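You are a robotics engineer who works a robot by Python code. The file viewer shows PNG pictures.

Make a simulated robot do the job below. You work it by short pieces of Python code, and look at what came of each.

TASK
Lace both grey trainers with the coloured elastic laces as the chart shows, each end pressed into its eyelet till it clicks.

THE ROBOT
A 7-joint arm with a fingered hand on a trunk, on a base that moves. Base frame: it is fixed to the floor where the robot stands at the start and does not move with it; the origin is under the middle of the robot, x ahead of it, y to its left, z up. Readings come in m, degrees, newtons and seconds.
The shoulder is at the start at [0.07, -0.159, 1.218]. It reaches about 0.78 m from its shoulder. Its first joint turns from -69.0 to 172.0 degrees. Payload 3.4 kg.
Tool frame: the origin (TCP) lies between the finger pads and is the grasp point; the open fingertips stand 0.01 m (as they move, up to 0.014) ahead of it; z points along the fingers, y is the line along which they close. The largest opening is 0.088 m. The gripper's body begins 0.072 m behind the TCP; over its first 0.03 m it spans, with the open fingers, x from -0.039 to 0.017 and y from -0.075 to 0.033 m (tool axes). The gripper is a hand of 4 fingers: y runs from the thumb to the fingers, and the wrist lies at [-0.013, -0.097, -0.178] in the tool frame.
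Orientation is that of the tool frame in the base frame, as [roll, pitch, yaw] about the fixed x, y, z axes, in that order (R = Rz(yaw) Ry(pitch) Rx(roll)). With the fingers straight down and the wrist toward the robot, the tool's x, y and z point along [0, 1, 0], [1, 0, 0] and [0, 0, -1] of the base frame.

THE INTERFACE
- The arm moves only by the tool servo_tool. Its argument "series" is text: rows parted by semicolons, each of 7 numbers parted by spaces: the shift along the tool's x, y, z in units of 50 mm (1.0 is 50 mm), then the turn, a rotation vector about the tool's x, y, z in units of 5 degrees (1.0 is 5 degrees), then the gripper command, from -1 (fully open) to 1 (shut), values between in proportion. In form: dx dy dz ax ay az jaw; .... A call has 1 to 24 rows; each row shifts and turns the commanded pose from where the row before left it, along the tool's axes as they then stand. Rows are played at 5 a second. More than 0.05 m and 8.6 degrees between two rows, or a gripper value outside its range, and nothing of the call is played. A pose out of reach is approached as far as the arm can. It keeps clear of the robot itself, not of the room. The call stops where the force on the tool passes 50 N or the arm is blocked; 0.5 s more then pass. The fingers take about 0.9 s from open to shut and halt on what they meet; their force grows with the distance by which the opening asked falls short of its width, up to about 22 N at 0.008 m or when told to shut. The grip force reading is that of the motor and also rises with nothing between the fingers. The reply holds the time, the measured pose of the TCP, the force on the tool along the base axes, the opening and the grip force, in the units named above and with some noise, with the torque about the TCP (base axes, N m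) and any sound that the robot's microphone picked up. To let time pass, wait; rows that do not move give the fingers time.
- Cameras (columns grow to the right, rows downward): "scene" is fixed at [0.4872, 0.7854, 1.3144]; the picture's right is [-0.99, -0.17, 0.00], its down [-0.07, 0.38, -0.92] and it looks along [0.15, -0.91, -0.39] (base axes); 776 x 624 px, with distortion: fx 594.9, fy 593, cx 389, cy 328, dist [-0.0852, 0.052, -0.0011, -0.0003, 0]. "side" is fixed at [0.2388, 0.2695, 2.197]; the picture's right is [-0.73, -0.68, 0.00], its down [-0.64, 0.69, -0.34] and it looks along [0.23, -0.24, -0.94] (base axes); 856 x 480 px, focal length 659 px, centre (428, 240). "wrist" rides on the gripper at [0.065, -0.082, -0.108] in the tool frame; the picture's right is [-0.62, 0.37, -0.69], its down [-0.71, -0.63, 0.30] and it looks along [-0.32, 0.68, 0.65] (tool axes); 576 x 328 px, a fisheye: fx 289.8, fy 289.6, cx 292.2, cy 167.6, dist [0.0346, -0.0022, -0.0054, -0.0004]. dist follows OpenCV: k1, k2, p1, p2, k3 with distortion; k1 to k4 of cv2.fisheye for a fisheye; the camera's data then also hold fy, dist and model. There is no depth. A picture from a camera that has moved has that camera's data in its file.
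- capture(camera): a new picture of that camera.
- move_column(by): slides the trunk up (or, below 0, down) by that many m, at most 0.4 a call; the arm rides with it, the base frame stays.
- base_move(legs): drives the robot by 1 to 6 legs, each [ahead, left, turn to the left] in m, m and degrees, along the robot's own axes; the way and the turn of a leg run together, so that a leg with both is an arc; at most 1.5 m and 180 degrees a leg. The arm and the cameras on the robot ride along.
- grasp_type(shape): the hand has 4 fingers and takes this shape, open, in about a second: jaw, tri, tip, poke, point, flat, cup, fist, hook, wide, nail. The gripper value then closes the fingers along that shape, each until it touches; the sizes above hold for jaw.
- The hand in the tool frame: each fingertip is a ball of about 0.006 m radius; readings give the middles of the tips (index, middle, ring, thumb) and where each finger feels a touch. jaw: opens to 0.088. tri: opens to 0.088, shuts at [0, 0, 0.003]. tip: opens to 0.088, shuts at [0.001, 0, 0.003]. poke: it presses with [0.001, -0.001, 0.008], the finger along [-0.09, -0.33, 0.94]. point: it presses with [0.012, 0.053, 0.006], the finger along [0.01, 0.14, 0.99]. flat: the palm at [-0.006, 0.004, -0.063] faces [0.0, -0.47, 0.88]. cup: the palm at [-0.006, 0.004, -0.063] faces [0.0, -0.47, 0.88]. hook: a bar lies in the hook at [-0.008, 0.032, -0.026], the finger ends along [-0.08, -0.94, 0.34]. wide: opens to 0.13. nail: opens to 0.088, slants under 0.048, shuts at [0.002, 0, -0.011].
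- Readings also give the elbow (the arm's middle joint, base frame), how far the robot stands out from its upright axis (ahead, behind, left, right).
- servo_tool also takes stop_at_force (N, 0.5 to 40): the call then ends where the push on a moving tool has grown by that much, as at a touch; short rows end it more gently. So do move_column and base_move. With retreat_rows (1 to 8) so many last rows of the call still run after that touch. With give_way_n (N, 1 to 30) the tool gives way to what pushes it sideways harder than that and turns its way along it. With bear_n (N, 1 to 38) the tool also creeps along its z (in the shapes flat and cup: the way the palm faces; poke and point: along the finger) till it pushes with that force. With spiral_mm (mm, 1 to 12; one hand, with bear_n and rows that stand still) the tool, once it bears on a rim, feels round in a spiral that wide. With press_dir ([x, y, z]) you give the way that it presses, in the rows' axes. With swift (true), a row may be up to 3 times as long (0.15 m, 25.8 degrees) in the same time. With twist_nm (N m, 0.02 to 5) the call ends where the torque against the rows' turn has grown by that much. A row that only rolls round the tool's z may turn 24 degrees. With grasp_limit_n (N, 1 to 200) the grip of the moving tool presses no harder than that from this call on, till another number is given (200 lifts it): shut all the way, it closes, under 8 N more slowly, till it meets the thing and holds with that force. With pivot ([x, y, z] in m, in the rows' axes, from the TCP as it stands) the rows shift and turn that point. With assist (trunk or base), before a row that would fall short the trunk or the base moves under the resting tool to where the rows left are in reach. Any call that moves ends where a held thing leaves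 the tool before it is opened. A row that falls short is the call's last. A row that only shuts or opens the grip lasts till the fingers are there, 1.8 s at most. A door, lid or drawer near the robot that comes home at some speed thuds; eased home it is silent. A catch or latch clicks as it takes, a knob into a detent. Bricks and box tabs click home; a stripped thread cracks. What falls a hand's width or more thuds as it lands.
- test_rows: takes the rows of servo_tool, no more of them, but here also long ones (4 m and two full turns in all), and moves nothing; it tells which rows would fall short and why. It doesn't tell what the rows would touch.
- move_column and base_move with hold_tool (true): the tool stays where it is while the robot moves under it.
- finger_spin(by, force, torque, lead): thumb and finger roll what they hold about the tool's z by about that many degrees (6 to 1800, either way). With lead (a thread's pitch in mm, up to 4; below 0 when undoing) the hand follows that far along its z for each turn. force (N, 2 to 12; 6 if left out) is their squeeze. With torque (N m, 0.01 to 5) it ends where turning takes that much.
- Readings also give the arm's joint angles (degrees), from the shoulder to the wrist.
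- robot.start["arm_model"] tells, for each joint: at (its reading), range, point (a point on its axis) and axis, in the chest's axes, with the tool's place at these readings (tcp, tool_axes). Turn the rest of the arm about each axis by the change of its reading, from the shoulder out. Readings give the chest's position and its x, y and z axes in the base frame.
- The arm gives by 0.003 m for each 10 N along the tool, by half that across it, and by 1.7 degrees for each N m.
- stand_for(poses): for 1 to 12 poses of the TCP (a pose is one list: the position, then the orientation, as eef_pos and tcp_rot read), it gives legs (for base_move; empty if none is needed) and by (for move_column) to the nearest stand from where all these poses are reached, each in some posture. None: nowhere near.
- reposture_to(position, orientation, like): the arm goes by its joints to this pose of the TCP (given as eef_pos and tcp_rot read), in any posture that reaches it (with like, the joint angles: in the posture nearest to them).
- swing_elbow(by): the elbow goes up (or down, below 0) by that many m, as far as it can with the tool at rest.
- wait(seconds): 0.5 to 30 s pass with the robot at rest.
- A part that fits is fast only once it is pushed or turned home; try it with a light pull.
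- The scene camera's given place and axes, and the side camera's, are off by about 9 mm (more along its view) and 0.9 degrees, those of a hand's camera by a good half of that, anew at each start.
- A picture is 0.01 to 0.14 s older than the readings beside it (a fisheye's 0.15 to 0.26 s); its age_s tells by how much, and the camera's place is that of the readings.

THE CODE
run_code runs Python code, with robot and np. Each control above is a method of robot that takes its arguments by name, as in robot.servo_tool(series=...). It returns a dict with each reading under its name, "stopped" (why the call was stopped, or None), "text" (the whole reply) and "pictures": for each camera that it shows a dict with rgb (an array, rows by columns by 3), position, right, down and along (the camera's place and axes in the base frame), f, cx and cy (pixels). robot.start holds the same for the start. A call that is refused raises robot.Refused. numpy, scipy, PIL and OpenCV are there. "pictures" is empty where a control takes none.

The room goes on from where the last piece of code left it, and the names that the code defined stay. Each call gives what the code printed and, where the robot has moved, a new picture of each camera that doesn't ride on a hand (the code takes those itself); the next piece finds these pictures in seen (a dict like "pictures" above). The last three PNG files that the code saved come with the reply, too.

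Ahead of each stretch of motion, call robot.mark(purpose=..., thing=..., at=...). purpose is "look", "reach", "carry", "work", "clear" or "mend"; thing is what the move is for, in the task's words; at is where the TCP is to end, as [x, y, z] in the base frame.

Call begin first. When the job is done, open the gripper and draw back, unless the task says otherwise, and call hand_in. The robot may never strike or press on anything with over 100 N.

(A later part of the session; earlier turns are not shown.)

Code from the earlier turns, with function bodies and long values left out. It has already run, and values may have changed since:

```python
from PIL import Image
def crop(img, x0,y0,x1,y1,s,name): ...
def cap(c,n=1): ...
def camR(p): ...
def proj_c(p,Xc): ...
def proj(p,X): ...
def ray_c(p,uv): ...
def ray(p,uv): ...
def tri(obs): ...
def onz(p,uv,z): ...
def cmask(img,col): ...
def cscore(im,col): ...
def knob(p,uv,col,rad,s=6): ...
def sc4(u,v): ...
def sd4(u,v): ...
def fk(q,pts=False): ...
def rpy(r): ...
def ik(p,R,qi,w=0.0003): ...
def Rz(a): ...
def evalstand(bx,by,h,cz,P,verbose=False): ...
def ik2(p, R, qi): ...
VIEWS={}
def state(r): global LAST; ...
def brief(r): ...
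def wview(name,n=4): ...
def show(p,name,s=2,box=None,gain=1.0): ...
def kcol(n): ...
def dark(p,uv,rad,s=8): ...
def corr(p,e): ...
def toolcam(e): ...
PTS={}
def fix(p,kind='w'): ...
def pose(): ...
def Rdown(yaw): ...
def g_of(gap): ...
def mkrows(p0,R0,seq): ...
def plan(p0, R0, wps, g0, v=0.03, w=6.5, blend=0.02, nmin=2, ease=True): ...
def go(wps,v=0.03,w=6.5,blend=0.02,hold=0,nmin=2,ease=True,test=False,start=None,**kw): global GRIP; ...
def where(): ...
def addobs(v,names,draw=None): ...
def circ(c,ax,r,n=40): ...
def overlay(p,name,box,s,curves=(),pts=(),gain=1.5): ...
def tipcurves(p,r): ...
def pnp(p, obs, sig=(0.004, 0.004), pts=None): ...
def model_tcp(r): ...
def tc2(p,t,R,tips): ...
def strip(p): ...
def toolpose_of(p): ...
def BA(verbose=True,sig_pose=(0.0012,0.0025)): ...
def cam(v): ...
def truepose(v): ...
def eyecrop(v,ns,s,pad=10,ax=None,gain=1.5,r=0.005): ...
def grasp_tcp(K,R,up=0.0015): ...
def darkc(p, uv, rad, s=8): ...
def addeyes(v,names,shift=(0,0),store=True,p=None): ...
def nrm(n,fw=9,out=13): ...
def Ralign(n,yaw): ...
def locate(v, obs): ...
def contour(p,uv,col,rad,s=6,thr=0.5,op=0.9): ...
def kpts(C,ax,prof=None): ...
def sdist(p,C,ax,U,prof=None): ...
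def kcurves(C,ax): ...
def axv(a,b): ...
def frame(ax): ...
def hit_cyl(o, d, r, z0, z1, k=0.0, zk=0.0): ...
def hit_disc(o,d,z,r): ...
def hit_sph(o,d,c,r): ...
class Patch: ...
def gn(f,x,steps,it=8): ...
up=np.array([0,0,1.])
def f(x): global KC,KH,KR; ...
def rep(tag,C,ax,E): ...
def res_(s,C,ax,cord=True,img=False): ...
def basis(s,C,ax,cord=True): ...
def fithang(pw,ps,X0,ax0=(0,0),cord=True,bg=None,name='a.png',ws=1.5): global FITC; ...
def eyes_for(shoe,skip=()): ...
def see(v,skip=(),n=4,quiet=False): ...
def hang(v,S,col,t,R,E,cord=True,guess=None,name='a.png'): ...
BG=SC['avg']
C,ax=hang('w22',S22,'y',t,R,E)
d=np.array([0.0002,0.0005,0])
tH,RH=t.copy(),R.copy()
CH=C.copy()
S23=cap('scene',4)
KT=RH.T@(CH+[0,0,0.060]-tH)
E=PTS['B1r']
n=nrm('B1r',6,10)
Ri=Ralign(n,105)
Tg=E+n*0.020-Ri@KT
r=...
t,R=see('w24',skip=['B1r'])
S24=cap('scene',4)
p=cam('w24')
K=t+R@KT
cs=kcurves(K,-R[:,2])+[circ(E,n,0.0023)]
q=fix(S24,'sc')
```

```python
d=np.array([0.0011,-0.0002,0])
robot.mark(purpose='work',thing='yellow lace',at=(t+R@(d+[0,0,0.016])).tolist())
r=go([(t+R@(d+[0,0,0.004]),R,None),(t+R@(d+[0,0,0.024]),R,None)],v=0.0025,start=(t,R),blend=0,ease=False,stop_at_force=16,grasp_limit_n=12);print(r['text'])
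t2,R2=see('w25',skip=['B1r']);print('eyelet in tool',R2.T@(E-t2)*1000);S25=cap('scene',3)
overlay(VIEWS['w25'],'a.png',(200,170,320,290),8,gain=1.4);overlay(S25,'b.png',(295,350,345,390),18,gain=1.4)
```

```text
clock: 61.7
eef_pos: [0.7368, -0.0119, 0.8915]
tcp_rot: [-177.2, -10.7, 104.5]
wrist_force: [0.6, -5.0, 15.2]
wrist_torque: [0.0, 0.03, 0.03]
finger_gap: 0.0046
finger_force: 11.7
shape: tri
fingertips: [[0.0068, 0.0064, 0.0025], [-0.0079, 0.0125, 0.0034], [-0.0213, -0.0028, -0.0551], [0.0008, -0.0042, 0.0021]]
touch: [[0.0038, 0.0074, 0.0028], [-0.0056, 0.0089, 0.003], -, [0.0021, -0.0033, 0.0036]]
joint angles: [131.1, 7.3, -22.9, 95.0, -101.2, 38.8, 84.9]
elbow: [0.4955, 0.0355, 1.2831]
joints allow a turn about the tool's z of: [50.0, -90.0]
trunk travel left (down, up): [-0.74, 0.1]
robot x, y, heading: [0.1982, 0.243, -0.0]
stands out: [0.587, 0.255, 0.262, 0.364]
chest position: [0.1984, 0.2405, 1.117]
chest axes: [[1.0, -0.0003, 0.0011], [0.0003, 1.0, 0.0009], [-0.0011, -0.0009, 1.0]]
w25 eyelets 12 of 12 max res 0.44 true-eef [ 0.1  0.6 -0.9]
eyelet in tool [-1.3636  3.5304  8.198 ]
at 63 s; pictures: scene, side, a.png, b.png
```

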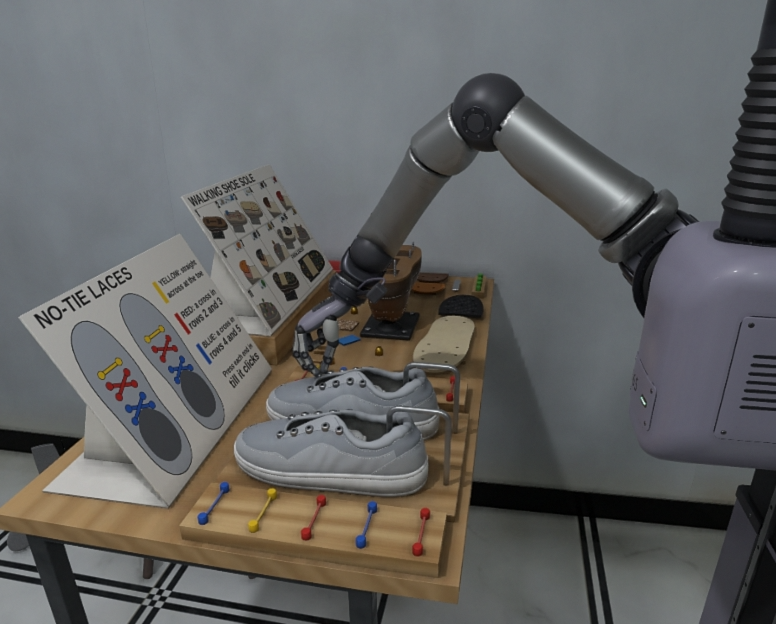

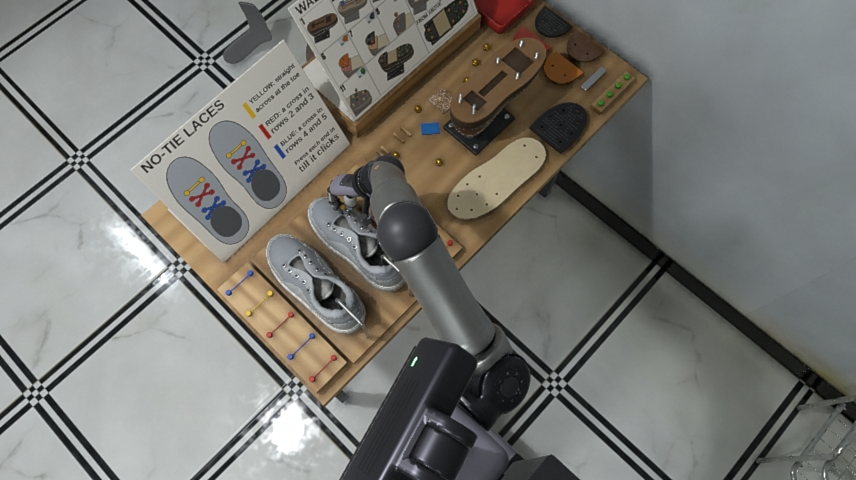

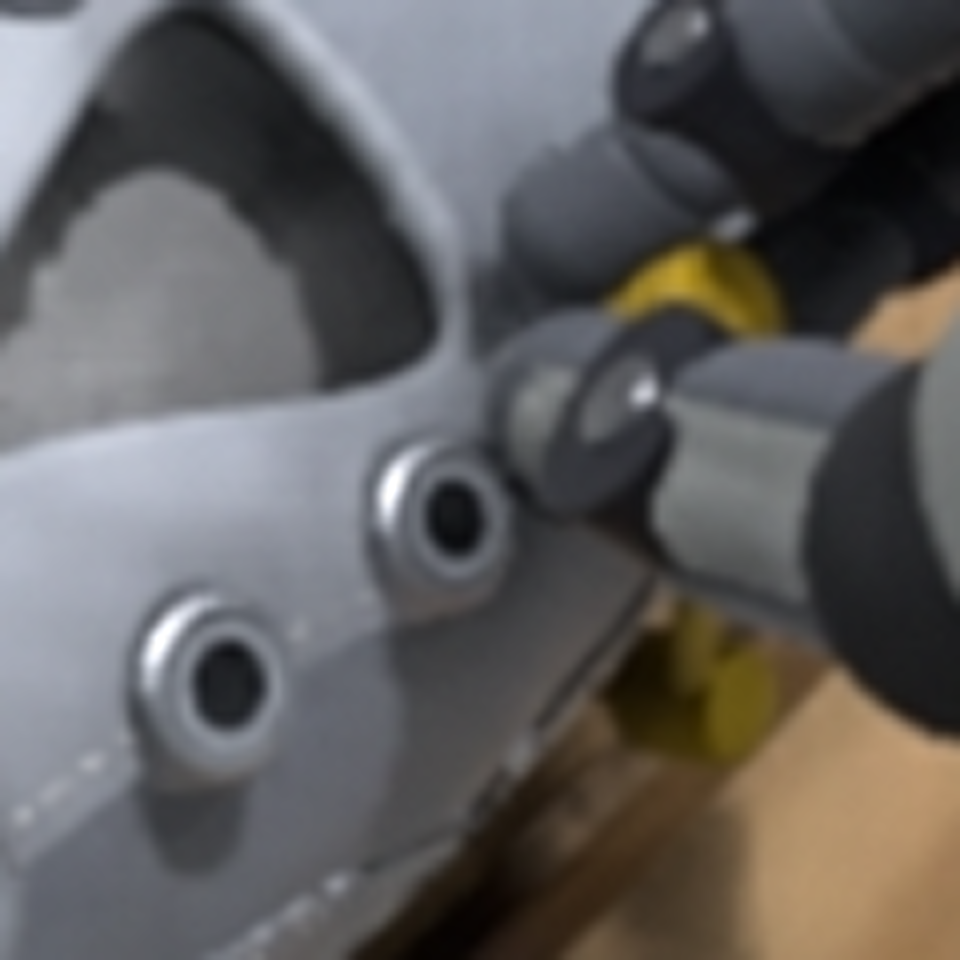

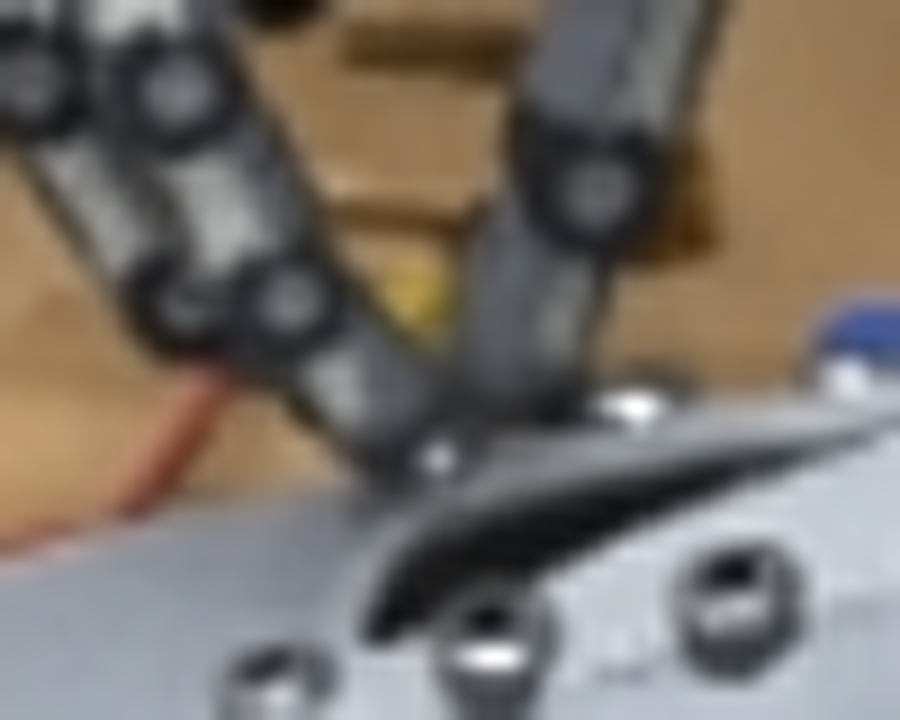

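```python
robot.mark(purpose='clear',thing='yellow lace',at=(E+n*0.04).tolist())
# commanded pose is about 5 mm deeper than the measured one under 15 N
tc=t2+R2@[0,0,0.005]
r=go([(t2-R2@[0,0,0.001],R2,g_of(0.021))],start=(tc,R2),v=0.003,nmin=2,ease=False);brief(r)
t,R=pose();Rn=Ralign(nrm('B1r',6,14),115)
r=go([(t-R@[0,0,0.015],R,g_of(0.024)),(E+n*0.042,Rn,g_of(0.03))],start=(t,R),v=0.012,blend=0.006);brief(r)
r=state(robot.grasp_type(shape='tip'));GRIP=-1.0;print(r['fingertips'],r['finger_gap'])
t,R=see('w26',skip=['B1r']);S26=cap('scene',4);show(VIEWS['w26'],'c.png',2,gain=1.3)
overlay(VIEWS['w26'],'a.png',(190,180,310,300),8,gain=1.5);overlay(S26,'b.png',(295,350,345,390),18,gain=1.4)
```

```text
{'stopped': None, 'clock': 64.6, 'eef_pos': [0.7414, -0.0086, 0.8903], 'tcp_rot': [-177.0, -11.0, 104.6], 'wrist_force': [9.4, 0.7, 4.2], 'finger_gap': 0.022, 'finger_force': 0.0, 'joint angles': [131.0, 6.9, -23.0, 94.6, -101.5, 39.2, 85.7]}
   >> touch: [-, -, -, [0.0019, -0.0141, 0.0038]] | joints allow a turn about the tool's z of: [50.0, -90.0]
{'stopped': None, 'clock': 66.1, 'eef_pos': [0.739, -0.0204, 0.922], 'tcp_rot': [179.2, -15.2, 115.2], 'wrist_force': [-0.8, 0.3, 0.9], 'finger_gap': 0.0345, 'finger_force': 0.0, 'joint angles': [131.6, 10.9, -25.4, 88.2, -109.1, 52.3, 85.5]}
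   >> joints allow a turn about the tool's z of: [60.0, -80.0]
[[0.0014, 0.0489, 0.0023], [-0.0071, -0.0035, -0.0373], [-0.0211, -0.0052, -0.0474], [0.0001, -0.0489, 0.0024]] 0.0858
w26 eyelets 14 of 14 max res 0.42 true-eef [ 1.7  1.7 -0.3]
at 68 s; pictures: scene, side, c.png, a.png, b.png
```

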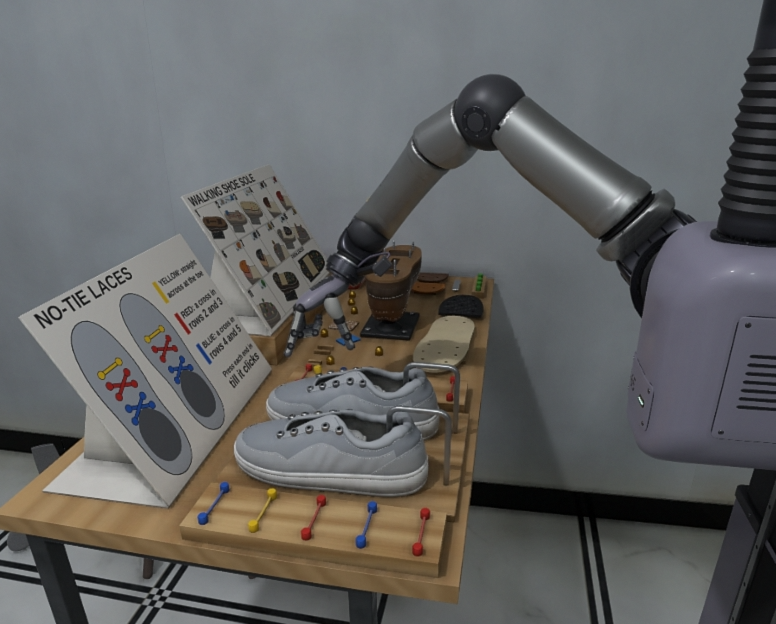

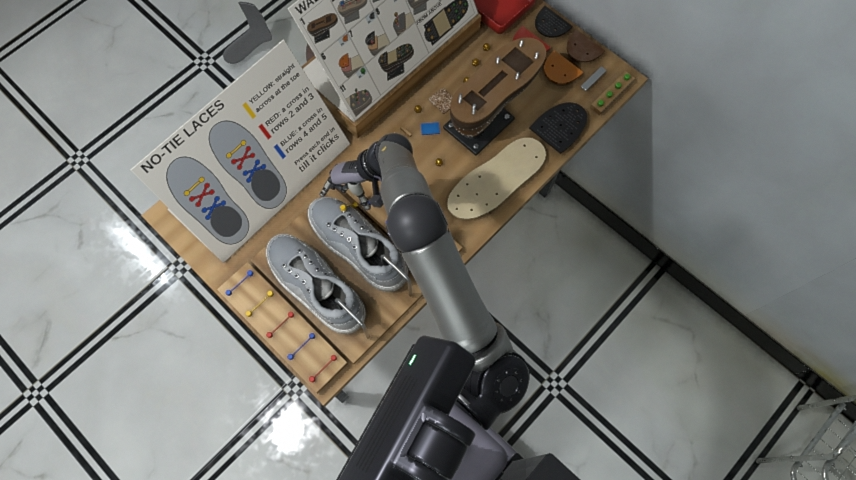

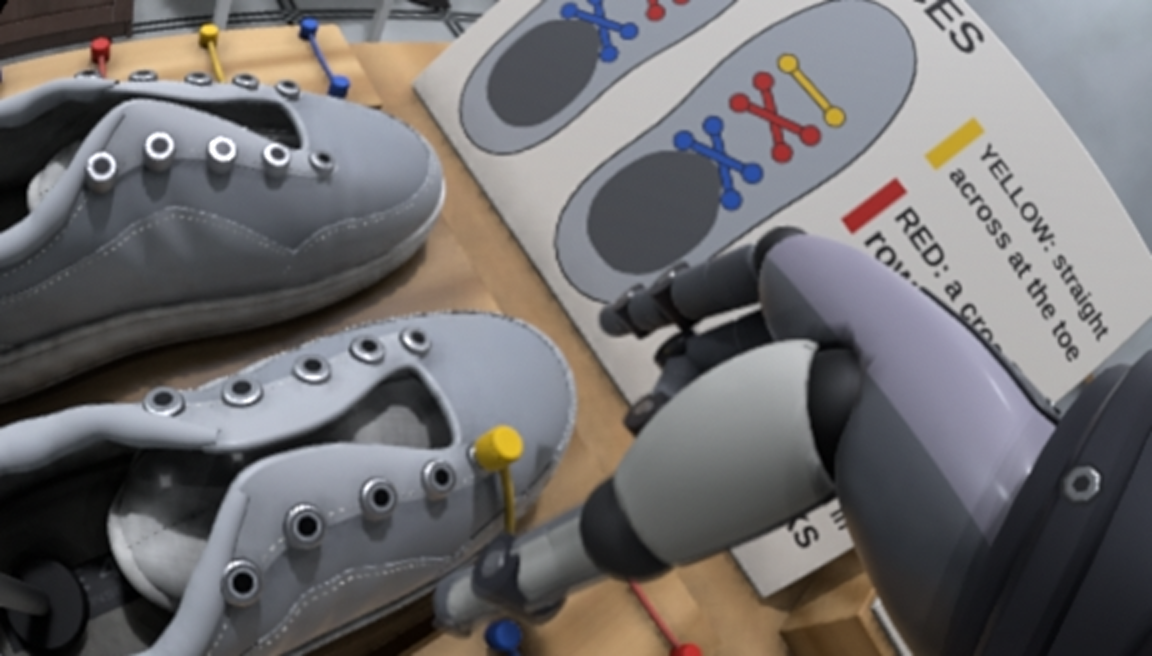

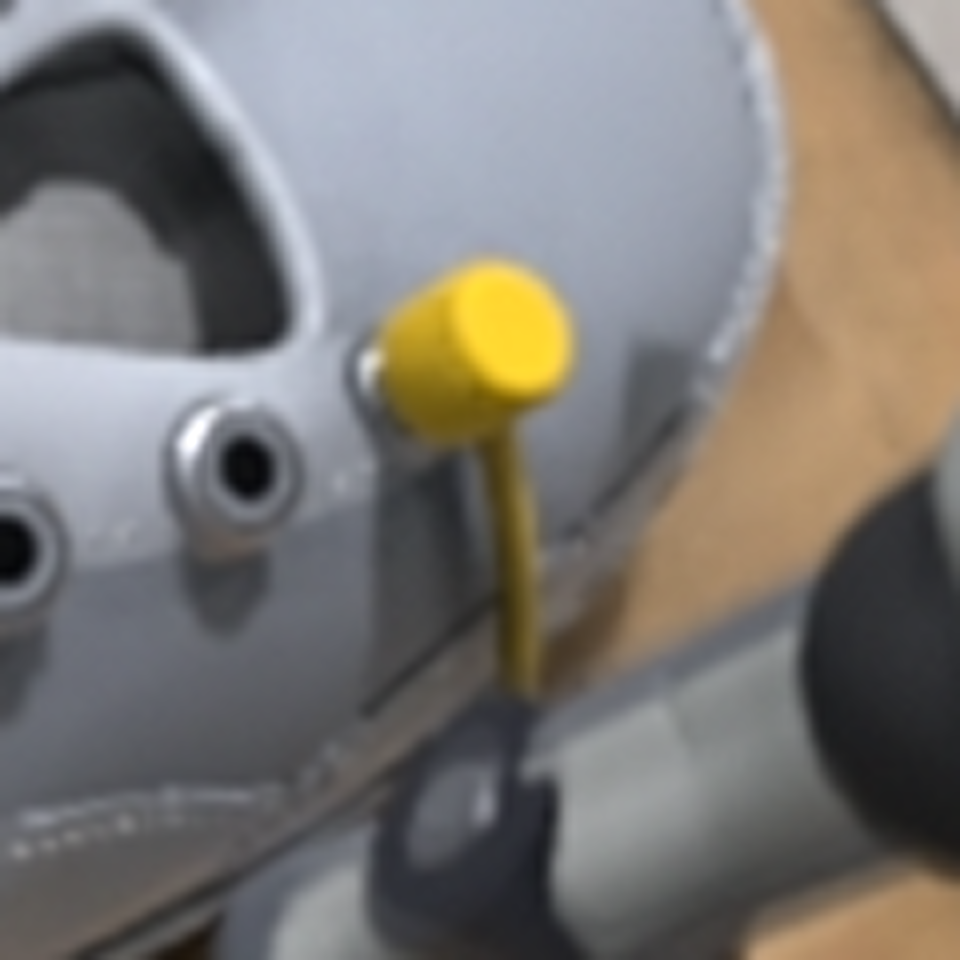

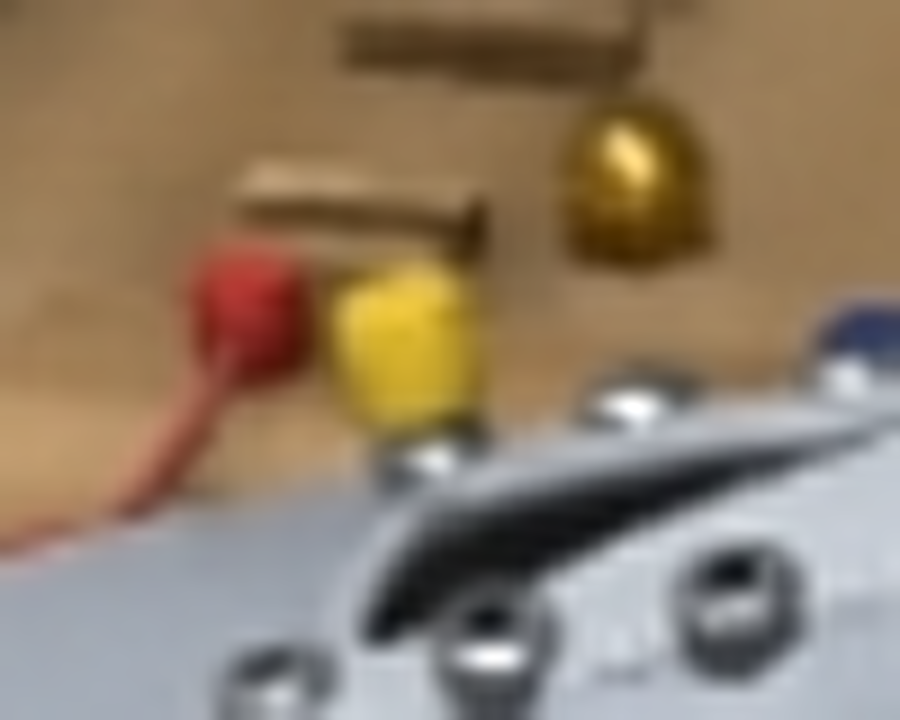

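```python
p=cam('w26');q=fix(S26,'sc')
k=knob(p,(249,223.5),'y',11);ks=knob(S26,(317.3,369),'y',4.5);X,res=tri([(p,k[0]),(q,ks[0])]);print((X-E)*1000,res)
C,ax=fithang(p,q,X,(0.15,-0.1),cord=False,bg=BG);rep('seated',C,ax,E)
top=C+ax*0.005
robot.mark(purpose='work',thing='yellow lace',at=(top+ax*0.005).tolist())
r=go([(top+Rn@[-0.001,0,-0.017],Rn,1.0)],start=(t,R),v=0.003,nmin=5,grasp_limit_n=10);brief(r);print(r['fingertips'])
t,R=see('w27',skip=['B1r']);print('top in tool',R.T@(top-t)*1000);overlay(VIEWS['w27'],'b.png',(190,170,310,300),8,gain=1.5)
```

```text
[-0.9586 -1.0076  9.6721] [array([-0.5,  0.3]), array([-0.2, -0.1])]
seated centre [ 0.5 -1.   8.1] lean [9.3 0.7] tip [-1.8 -1.1 -5.7]
{'stopped': None, 'clock': 69.1, 'eef_pos': [0.7421, -0.017, 0.912], 'tcp_rot': [179.4, -15.2, 115.0], 'wrist_force': [0.2, 0.1, 0.0], 'finger_gap': 0.0365, 'finger_force': 0.1, 'joint angles': [129.9, 11.2, -24.6, 87.6, -108.2, 51.4, 84.7]}
   >> joints allow a turn about the tool's z of: [60.0, -70.0]
[[-0.0001, 0.023, 0.004], [-0.0065, -0.0033, -0.0395], [-0.0205, -0.0059, -0.0458], [0.0002, -0.0252, 0.0015]]
w27 eyelets 14 of 14 max res 0.43 true-eef [ 1.2  0.8 -0.9]
top in tool [ 1.0439  0.036  16.6925]
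at 70 s; pictures: scene, side, a.png, b.png
```

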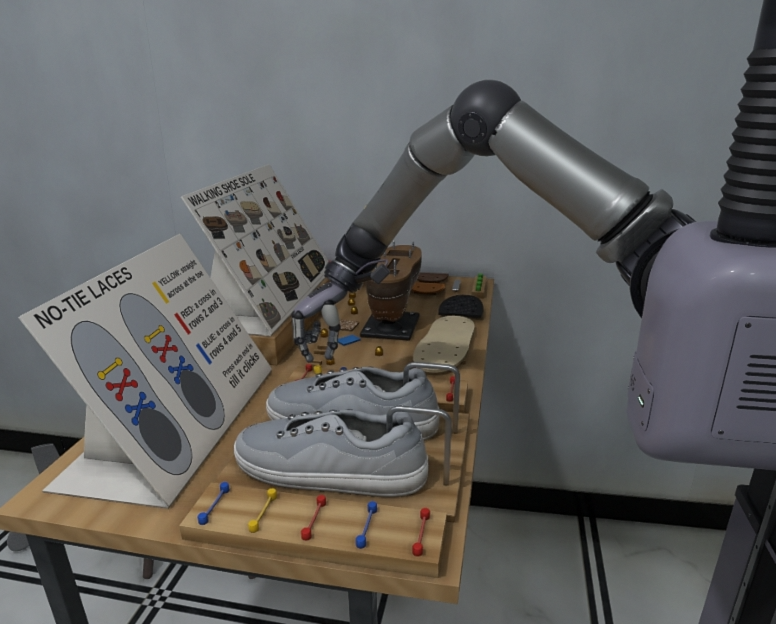

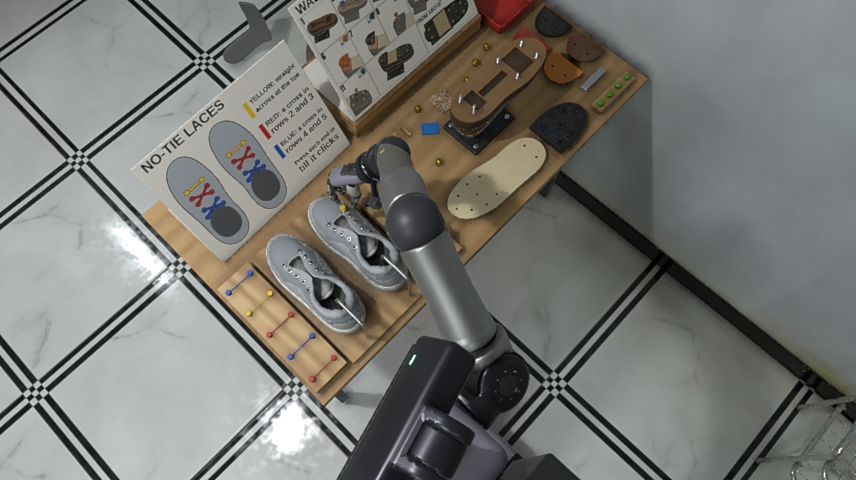

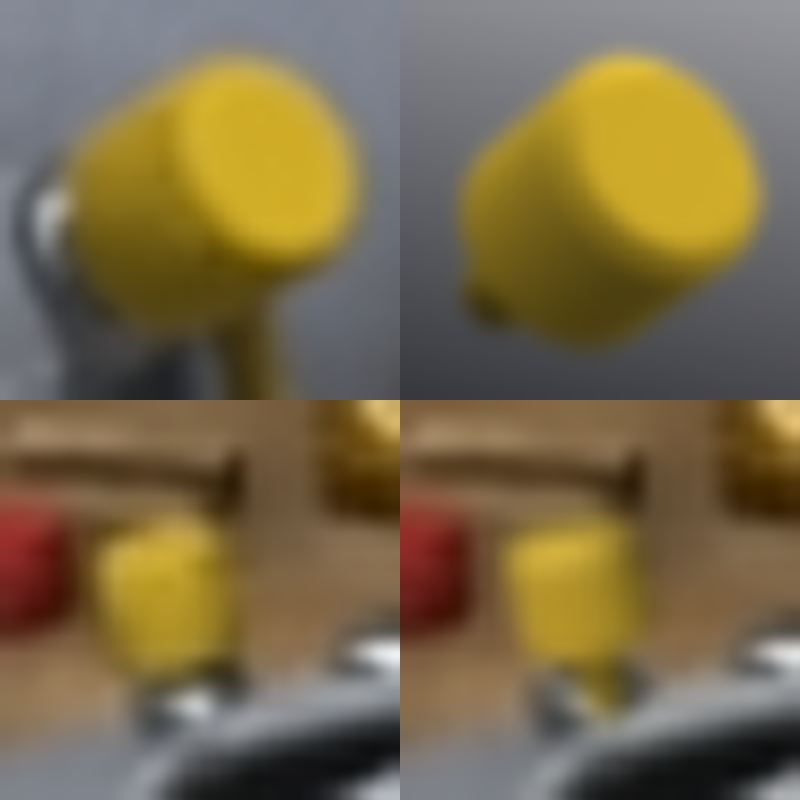

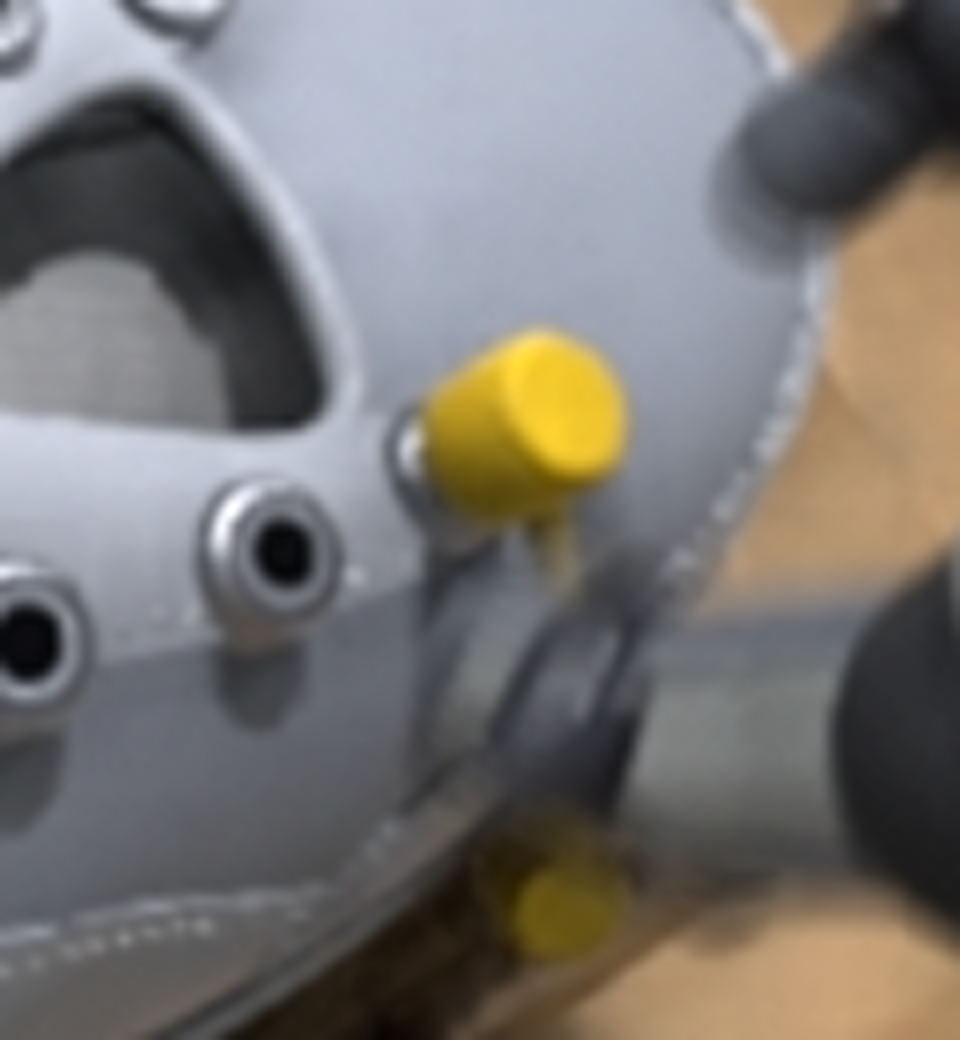

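```python
r=go([(t,R,1.0)],start=(t,R),nmin=1);brief(r);print(r['fingertips'])
r=go([(t+R@[0,0,0.022],R,1.0)],start=(t,R),v=0.0025,ease=False,stop_at_force=25);print(r['text'])
t2,R2=see('w28',skip=['B1r']);print('eyelet in tool',R2.T@(E-t2)*1000);S28=cap('scene',3)
overlay(VIEWS['w28'],'a.png',(200,170,320,290),8,gain=1.4);overlay(S28,'b.png',(295,350,345,390),18,gain=1.4)
```

```text
{'stopped': None, 'clock': 71.0, 'eef_pos': [0.7421, -0.017, 0.912], 'tcp_rot': [179.4, -15.2, 115.0], 'wrist_force': [0.3, 0.1, 0.1], 'finger_gap': 0.0001, 'finger_force': 9.8, 'joint angles': [129.9, 11.2, -24.6, 87.6, -108.2, 51.4, 84.7]}
   >> mean force: [0.05, 0.0, 0.14] | joints allow a turn about the tool's z of: [60.0, -70.0]
[[0.0019, 0.0021, 0.0027], [-0.0072, -0.002, -0.0409], [-0.0206, -0.0059, -0.0484], [-0.0001, -0.0054, 0.0023]]
clock: 73.4
eef_pos: [0.7411, -0.0131, 0.9008]
tcp_rot: [178.6, -14.8, 115.1]
wrist_force: [1.6, -2.9, 18.7]
wrist_torque: [0.0, 0.01, 0.0]
finger_gap: 0.0001
finger_force: 10.2
shape: tip
fingertips: [[0.0028, -0.0012, 0.0015], [-0.0072, -0.002, -0.0483], [-0.0215, -0.0043, -0.0546], [-0.0021, -0.007, 0.0031]]
touch: [[-0.0007, 0.0003, 0.0058], -, -, -]
joint angles: [128.6, 11.7, -23.4, 88.1, -106.2, 49.8, 82.1]
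elbow: [0.5011, 0.0179, 1.2674]
joints allow a turn about the tool's z of: [60.0, -80.0]
trunk travel left (down, up): [-0.74, 0.1]
robot x, y, heading: [0.1982, 0.243, -0.0]
stands out: [0.591, 0.254, 0.262, 0.398]
chest position: [0.1984, 0.2406, 1.1168]
chest axes: [[1.0, -0.0003, 0.0011], [0.0003, 1.0, 0.0009], [-0.0011, -0.0009, 1.0]]
heard: snap
w28 eyelets 14 of 14 max res 0.43 true-eef [ 0.8  0.7 -1. ]
eyelet in tool [-1.8406 -1.3493 17.7686]
at 74 s; pictures: scene, side, a.png, b.png
```

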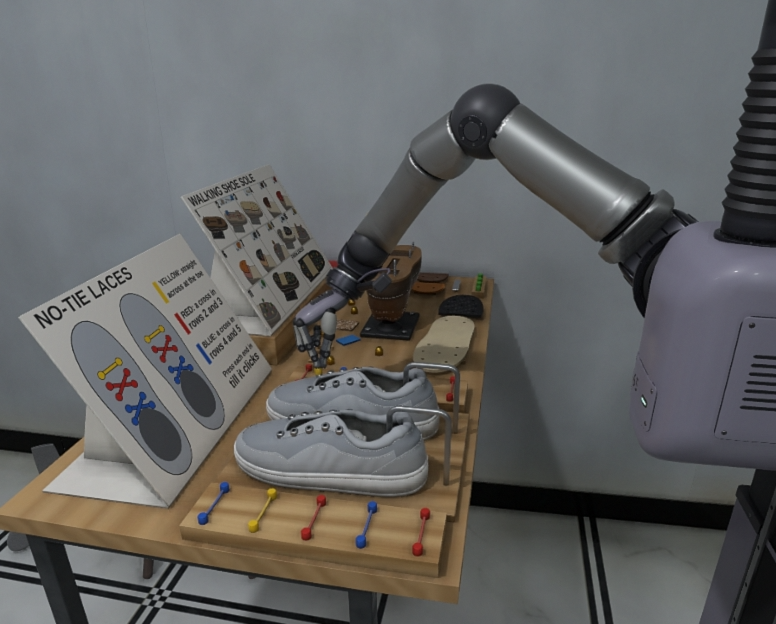

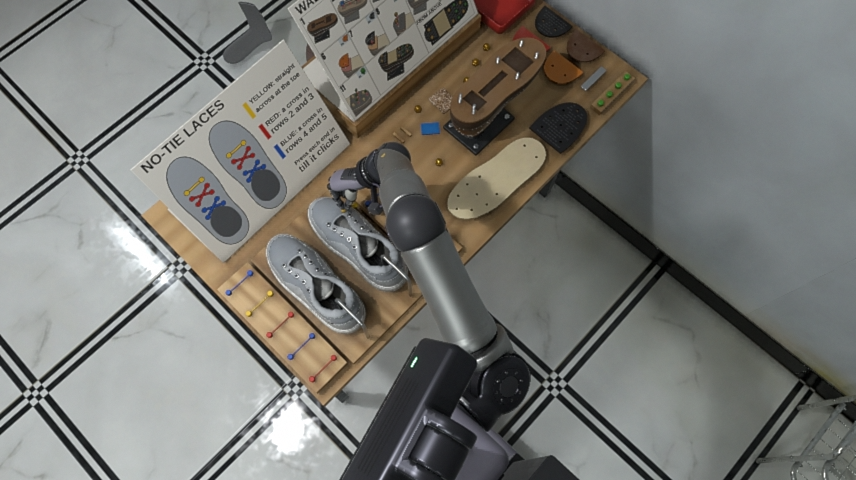

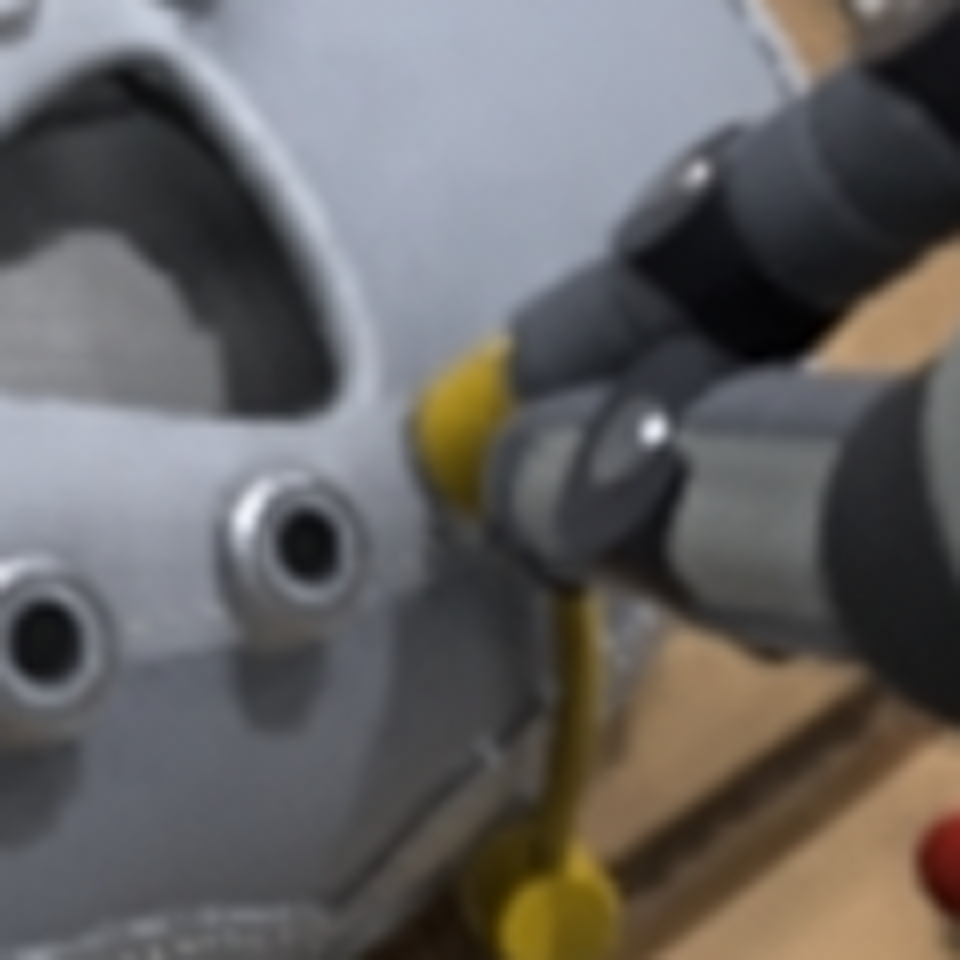

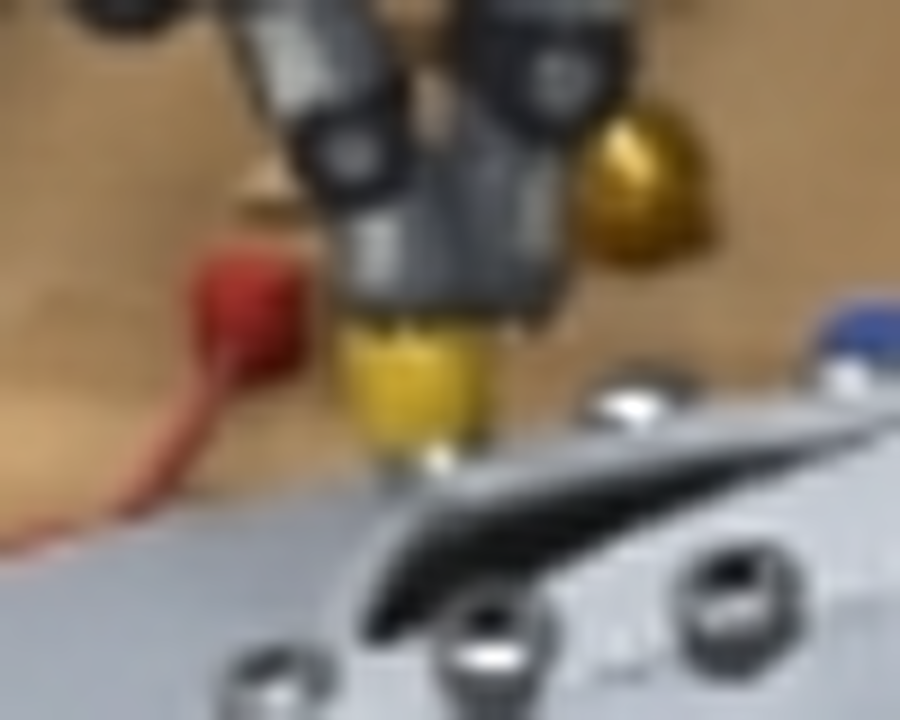

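```python
def onsphere(p,uv,c,r):
    d=ray(p,uv)[0];o=p['position']-c;B=d@o;return p['position']+d*(-B+np.sqrt(max(B*B-(o@o-r*r),0)))
K1=E+nrm('B1r')*0.005
p=cam('w28');k=knob(p,(268,281.5),'y',9);X=onsphere(p,k[0],K1,0.060);print(k,X,X-E)
p2=cam('w25');k2=knob(p2,(286,256),'y',9);X2=onsphere(p2,k2[0],E+nrm('B1r')*0.0085,0.060);print(k2,X2)
C,ax=fithang(p,None,X,(0,-0.5),cord=False);rep('free',C,ax,E)
overlay(p,'b.png',(220,235,310,328),10,gain=2.0)
D28=cap('side',4);overlay(D28,'c.png',(325,180,385,240),14,gain=1.3)
```

```text
(array([267.4136, 283.1111]), np.float64(9.06)) [ 0.7468 -0.0448  0.8374] [ 0.0069 -0.0344 -0.0447]
(array([286.7537, 256.7909]), np.float64(9.34)) [ 0.7536 -0.0435  0.8406]
free centre [  6.2 -34.4 -44.7] lean [ -1.2 -22.7] tip [  6.5 -29.  -57.6]
at 74 s; pictures: a.png, b.png, c.png
```

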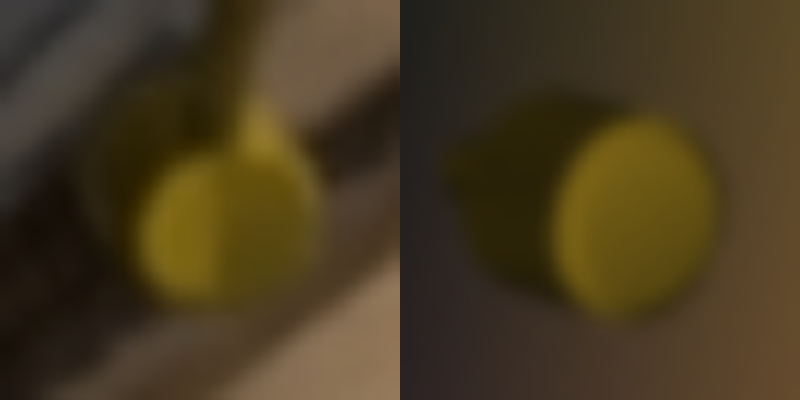

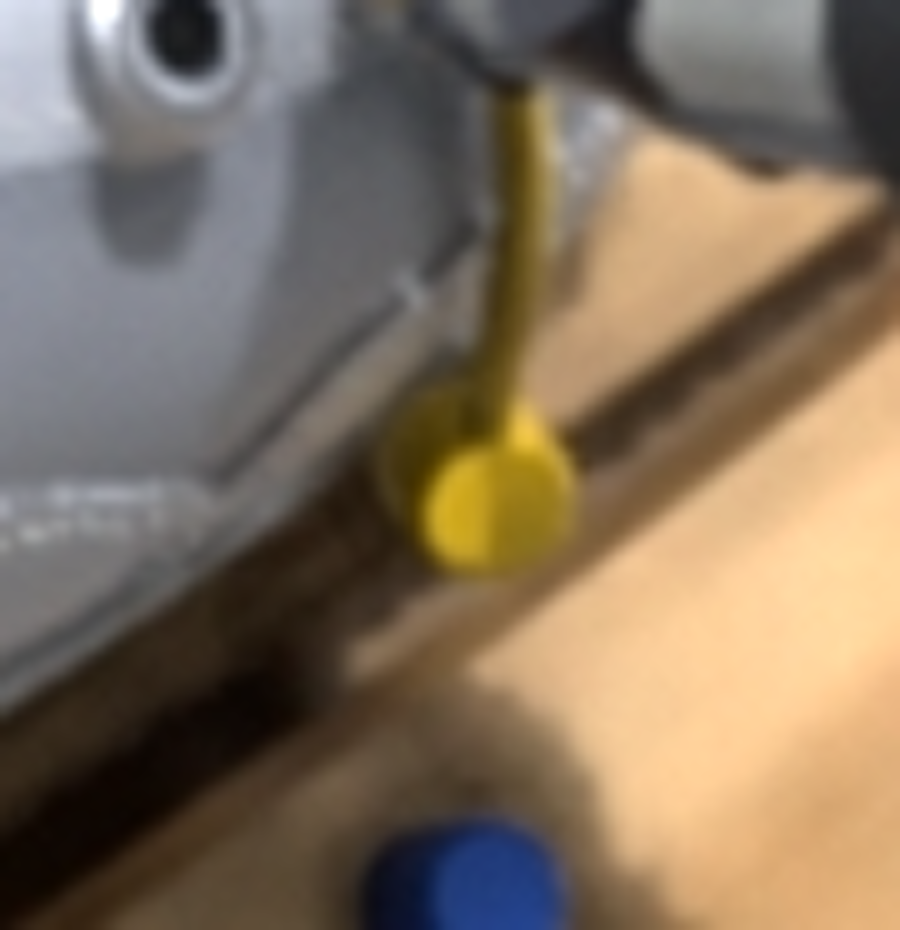

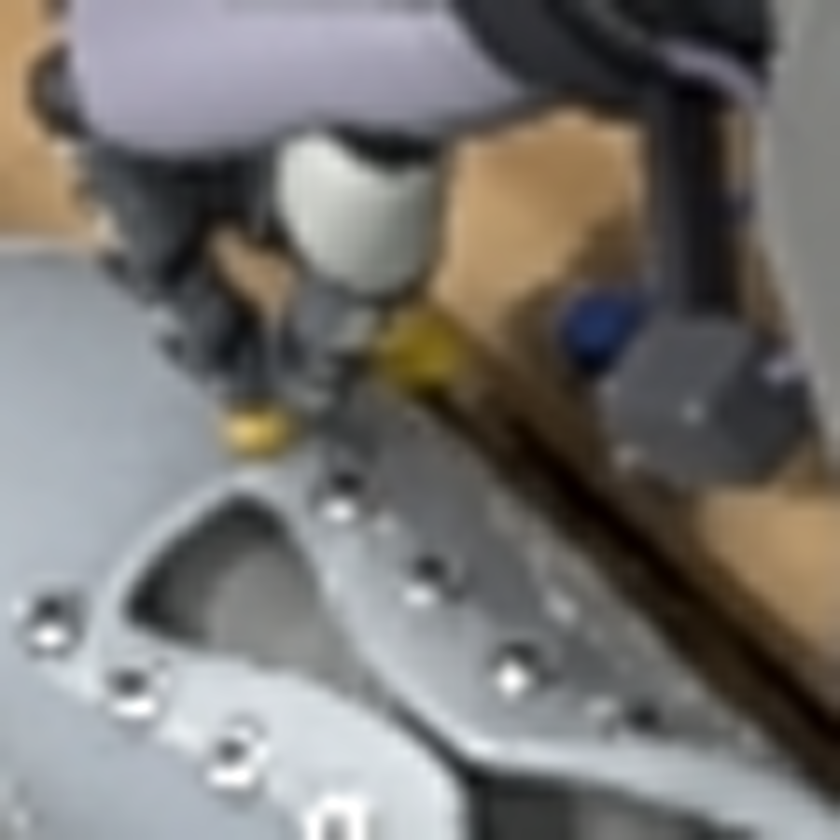

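```python
tc=t+R@[0,0,0.022]
ax=axv(np.tan(np.radians(-6)),np.tan(np.radians(-27)));Rg=Ralign(ax,97);C=X
Tp=C+ax*0.028
robot.mark(purpose='reach',thing='yellow lace',at=(C+ax*0.003).tolist())
wps=[(t2-R2@[0,0,0.010],R2,1.0),(Tp+[0,-0.006,0.028],Rg,g_of(0.03)),(Tp,Rg,g_of(0.03))]
print(go(wps,start=(tc,R),test=True)['text'])
r=go(wps,start=(tc,R),v=0.014,w=5,blend=0.008,grasp_limit_n=8);brief(r);print(r['fingertips'])
t,R=see('w29',skip=['B1r']);print((t-Tp)*1000);show(VIEWS['w29'],'c.png',2,gain=1.4)
p=cam('w29');overlay(p,'b.png',(200,170,320,270),9,kcurves(C,ax),gain=2.0)
```

```text
every row is in reach
fingertips at the last pose, as now bent (base frame): [[0.743, -0.054, 0.861], [0.737, -0.084, 0.899], [0.737, -0.1, 0.899], [0.738, -0.059, 0.858]]
{'stopped': None, 'clock': 76.3, 'eef_pos': [0.7445, -0.059, 0.8619], 'tcp_rot': [170.7, -26.3, 99.3], 'wrist_force': [-0.2, -0.8, 0.7], 'finger_gap': 0.0289, 'finger_force': 0.0, 'joint angles': [124.4, 26.8, -19.6, 88.2, -92.6, 47.1, 76.7]}
   >> joints allow a turn about the tool's z of: [50.0, -80.0]
[[0.0002, 0.0213, 0.0024], [-0.007, -0.0033, -0.0403], [-0.0216, -0.0054, -0.0471], [-0.0012, -0.0209, 0.003]]
w29 eyelets 7 of 7 max res 0.19 true-eef [-0.3  1.1  0. ]
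[-0.0113 -0.4232 -0.3495]
at 77 s; pictures: scene, side, c.png, b.png
```

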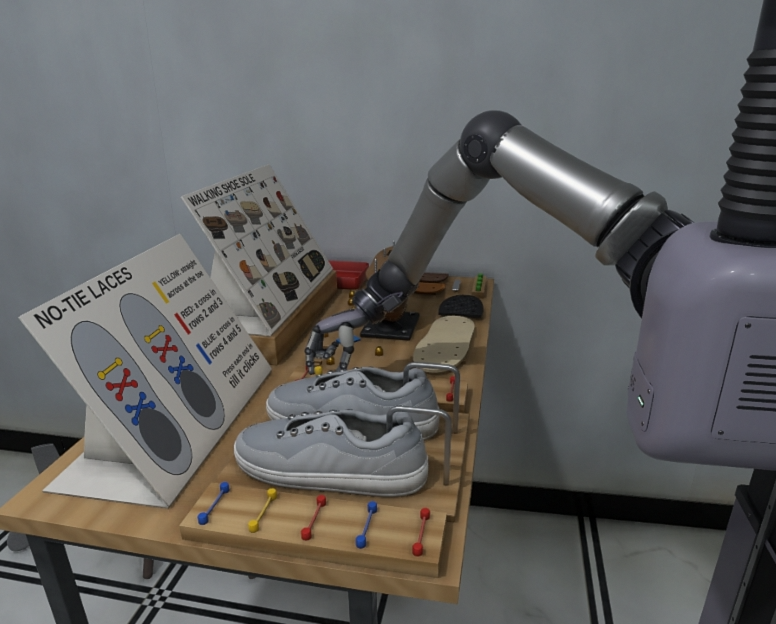

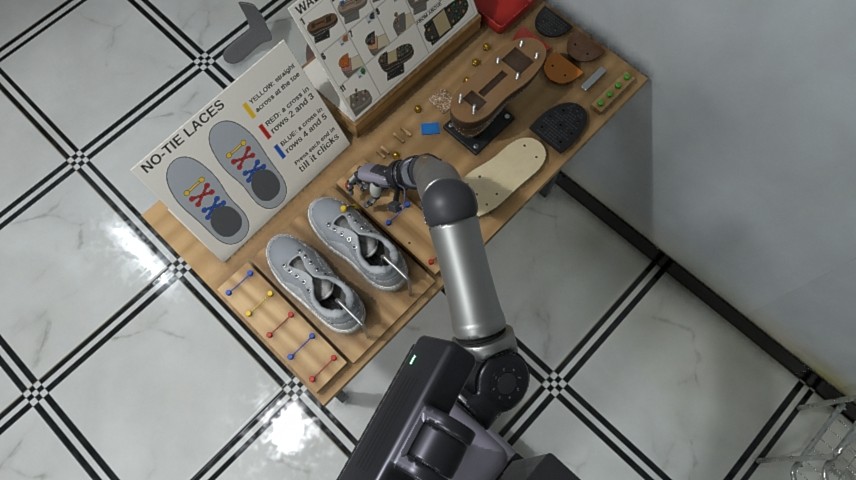

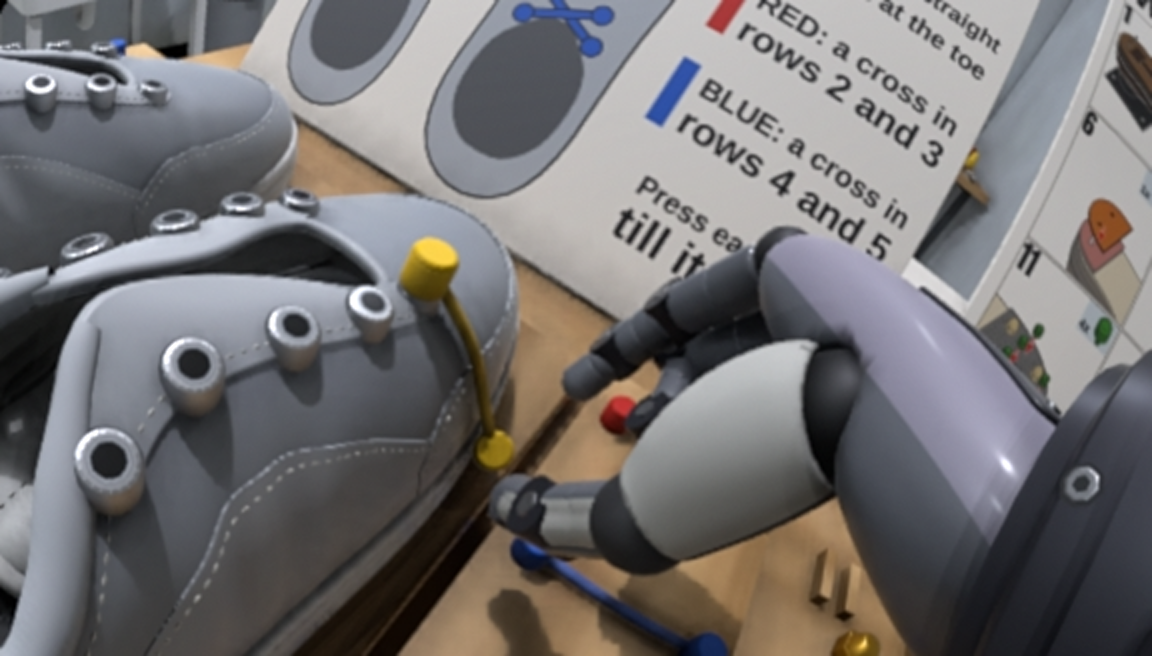

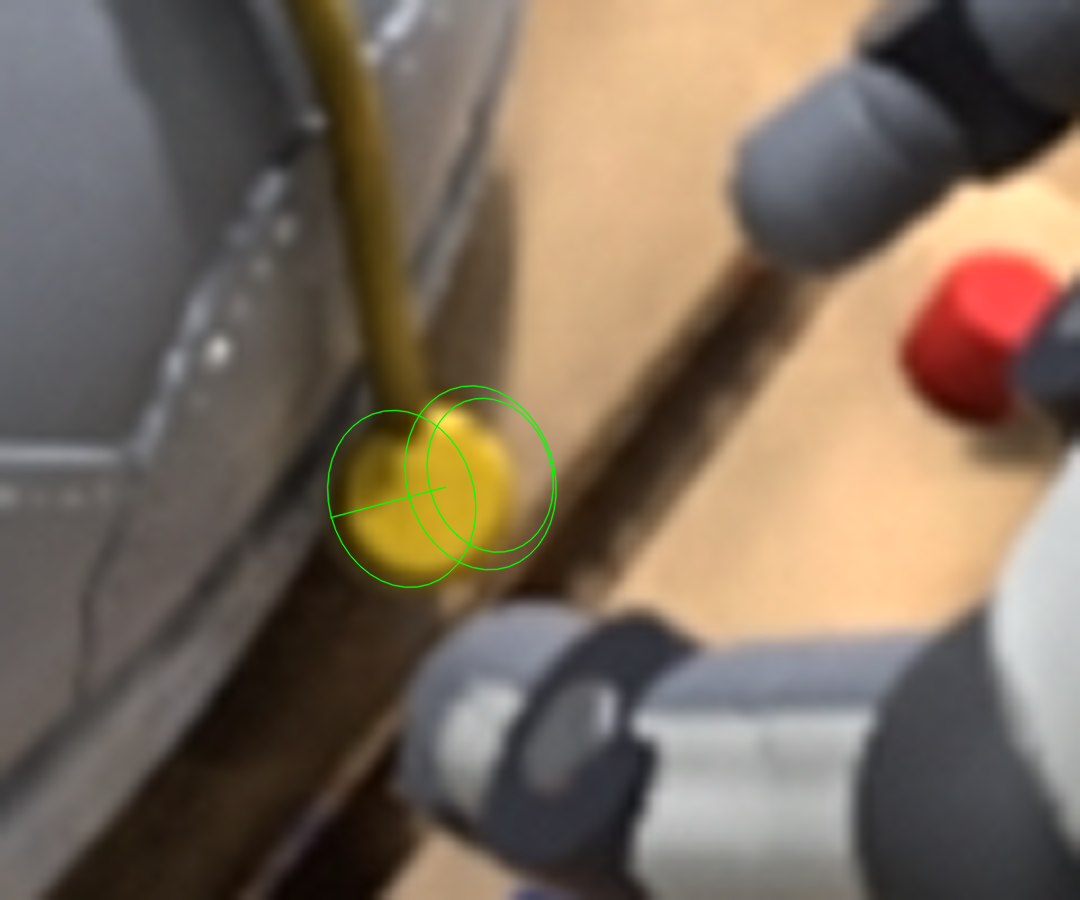

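```python
t,R=see('w29',skip=['B1r'],n=6);p=cam('w29');D29=cap('side',6)
# the clicked knob gives the eyelet's true axis
K1c,ax1=fithang(p,None,E+nrm('B1r')*0.005,(0.15,-0.2),cord=False,name='c.png');rep('clicked',K1c,ax1,E)
k=knob(p,(247.5,224),'y',9.5);X=onsphere(p,k[0],K1,0.060);print(k,X)
d=p['position']-X;d/=np.linalg.norm(d);print('to camera',np.degrees(np.arctan(d[:2]/d[2])))
C,ax=fithang(p,None,X,d[:2]/d[2],cord=False);rep('free',C,ax,E)
Image.fromarray(np.hstack([overlay(p,None,(227,203,267,243),16,gain=2.0),overlay(fix(D29,'sd'),None,(338,188,370,220),20,[circ(X,up,0.006)],gain=1.5)])).save('b.png')
```

```text
w29 eyelets 7 of 7 max res 0.19 true-eef [-0.4  1.2 -0. ]
clicked centre [ 0.6 -0.5  4.8] lean [ 6.  -1.9] tip [-0.9 -0.1 -9.1]
(array([245.3642, 224.1019]), np.float64(10.2)) [ 0.7458 -0.0431  0.8362]
to camera [-36.3369  -6.7974]
free centre [  5.4 -32.5 -46. ] lean [-41.    0.9] tip [ 14.6 -32.7 -56.5]
at 77 s; pictures: c.png, a.png, b.png
```

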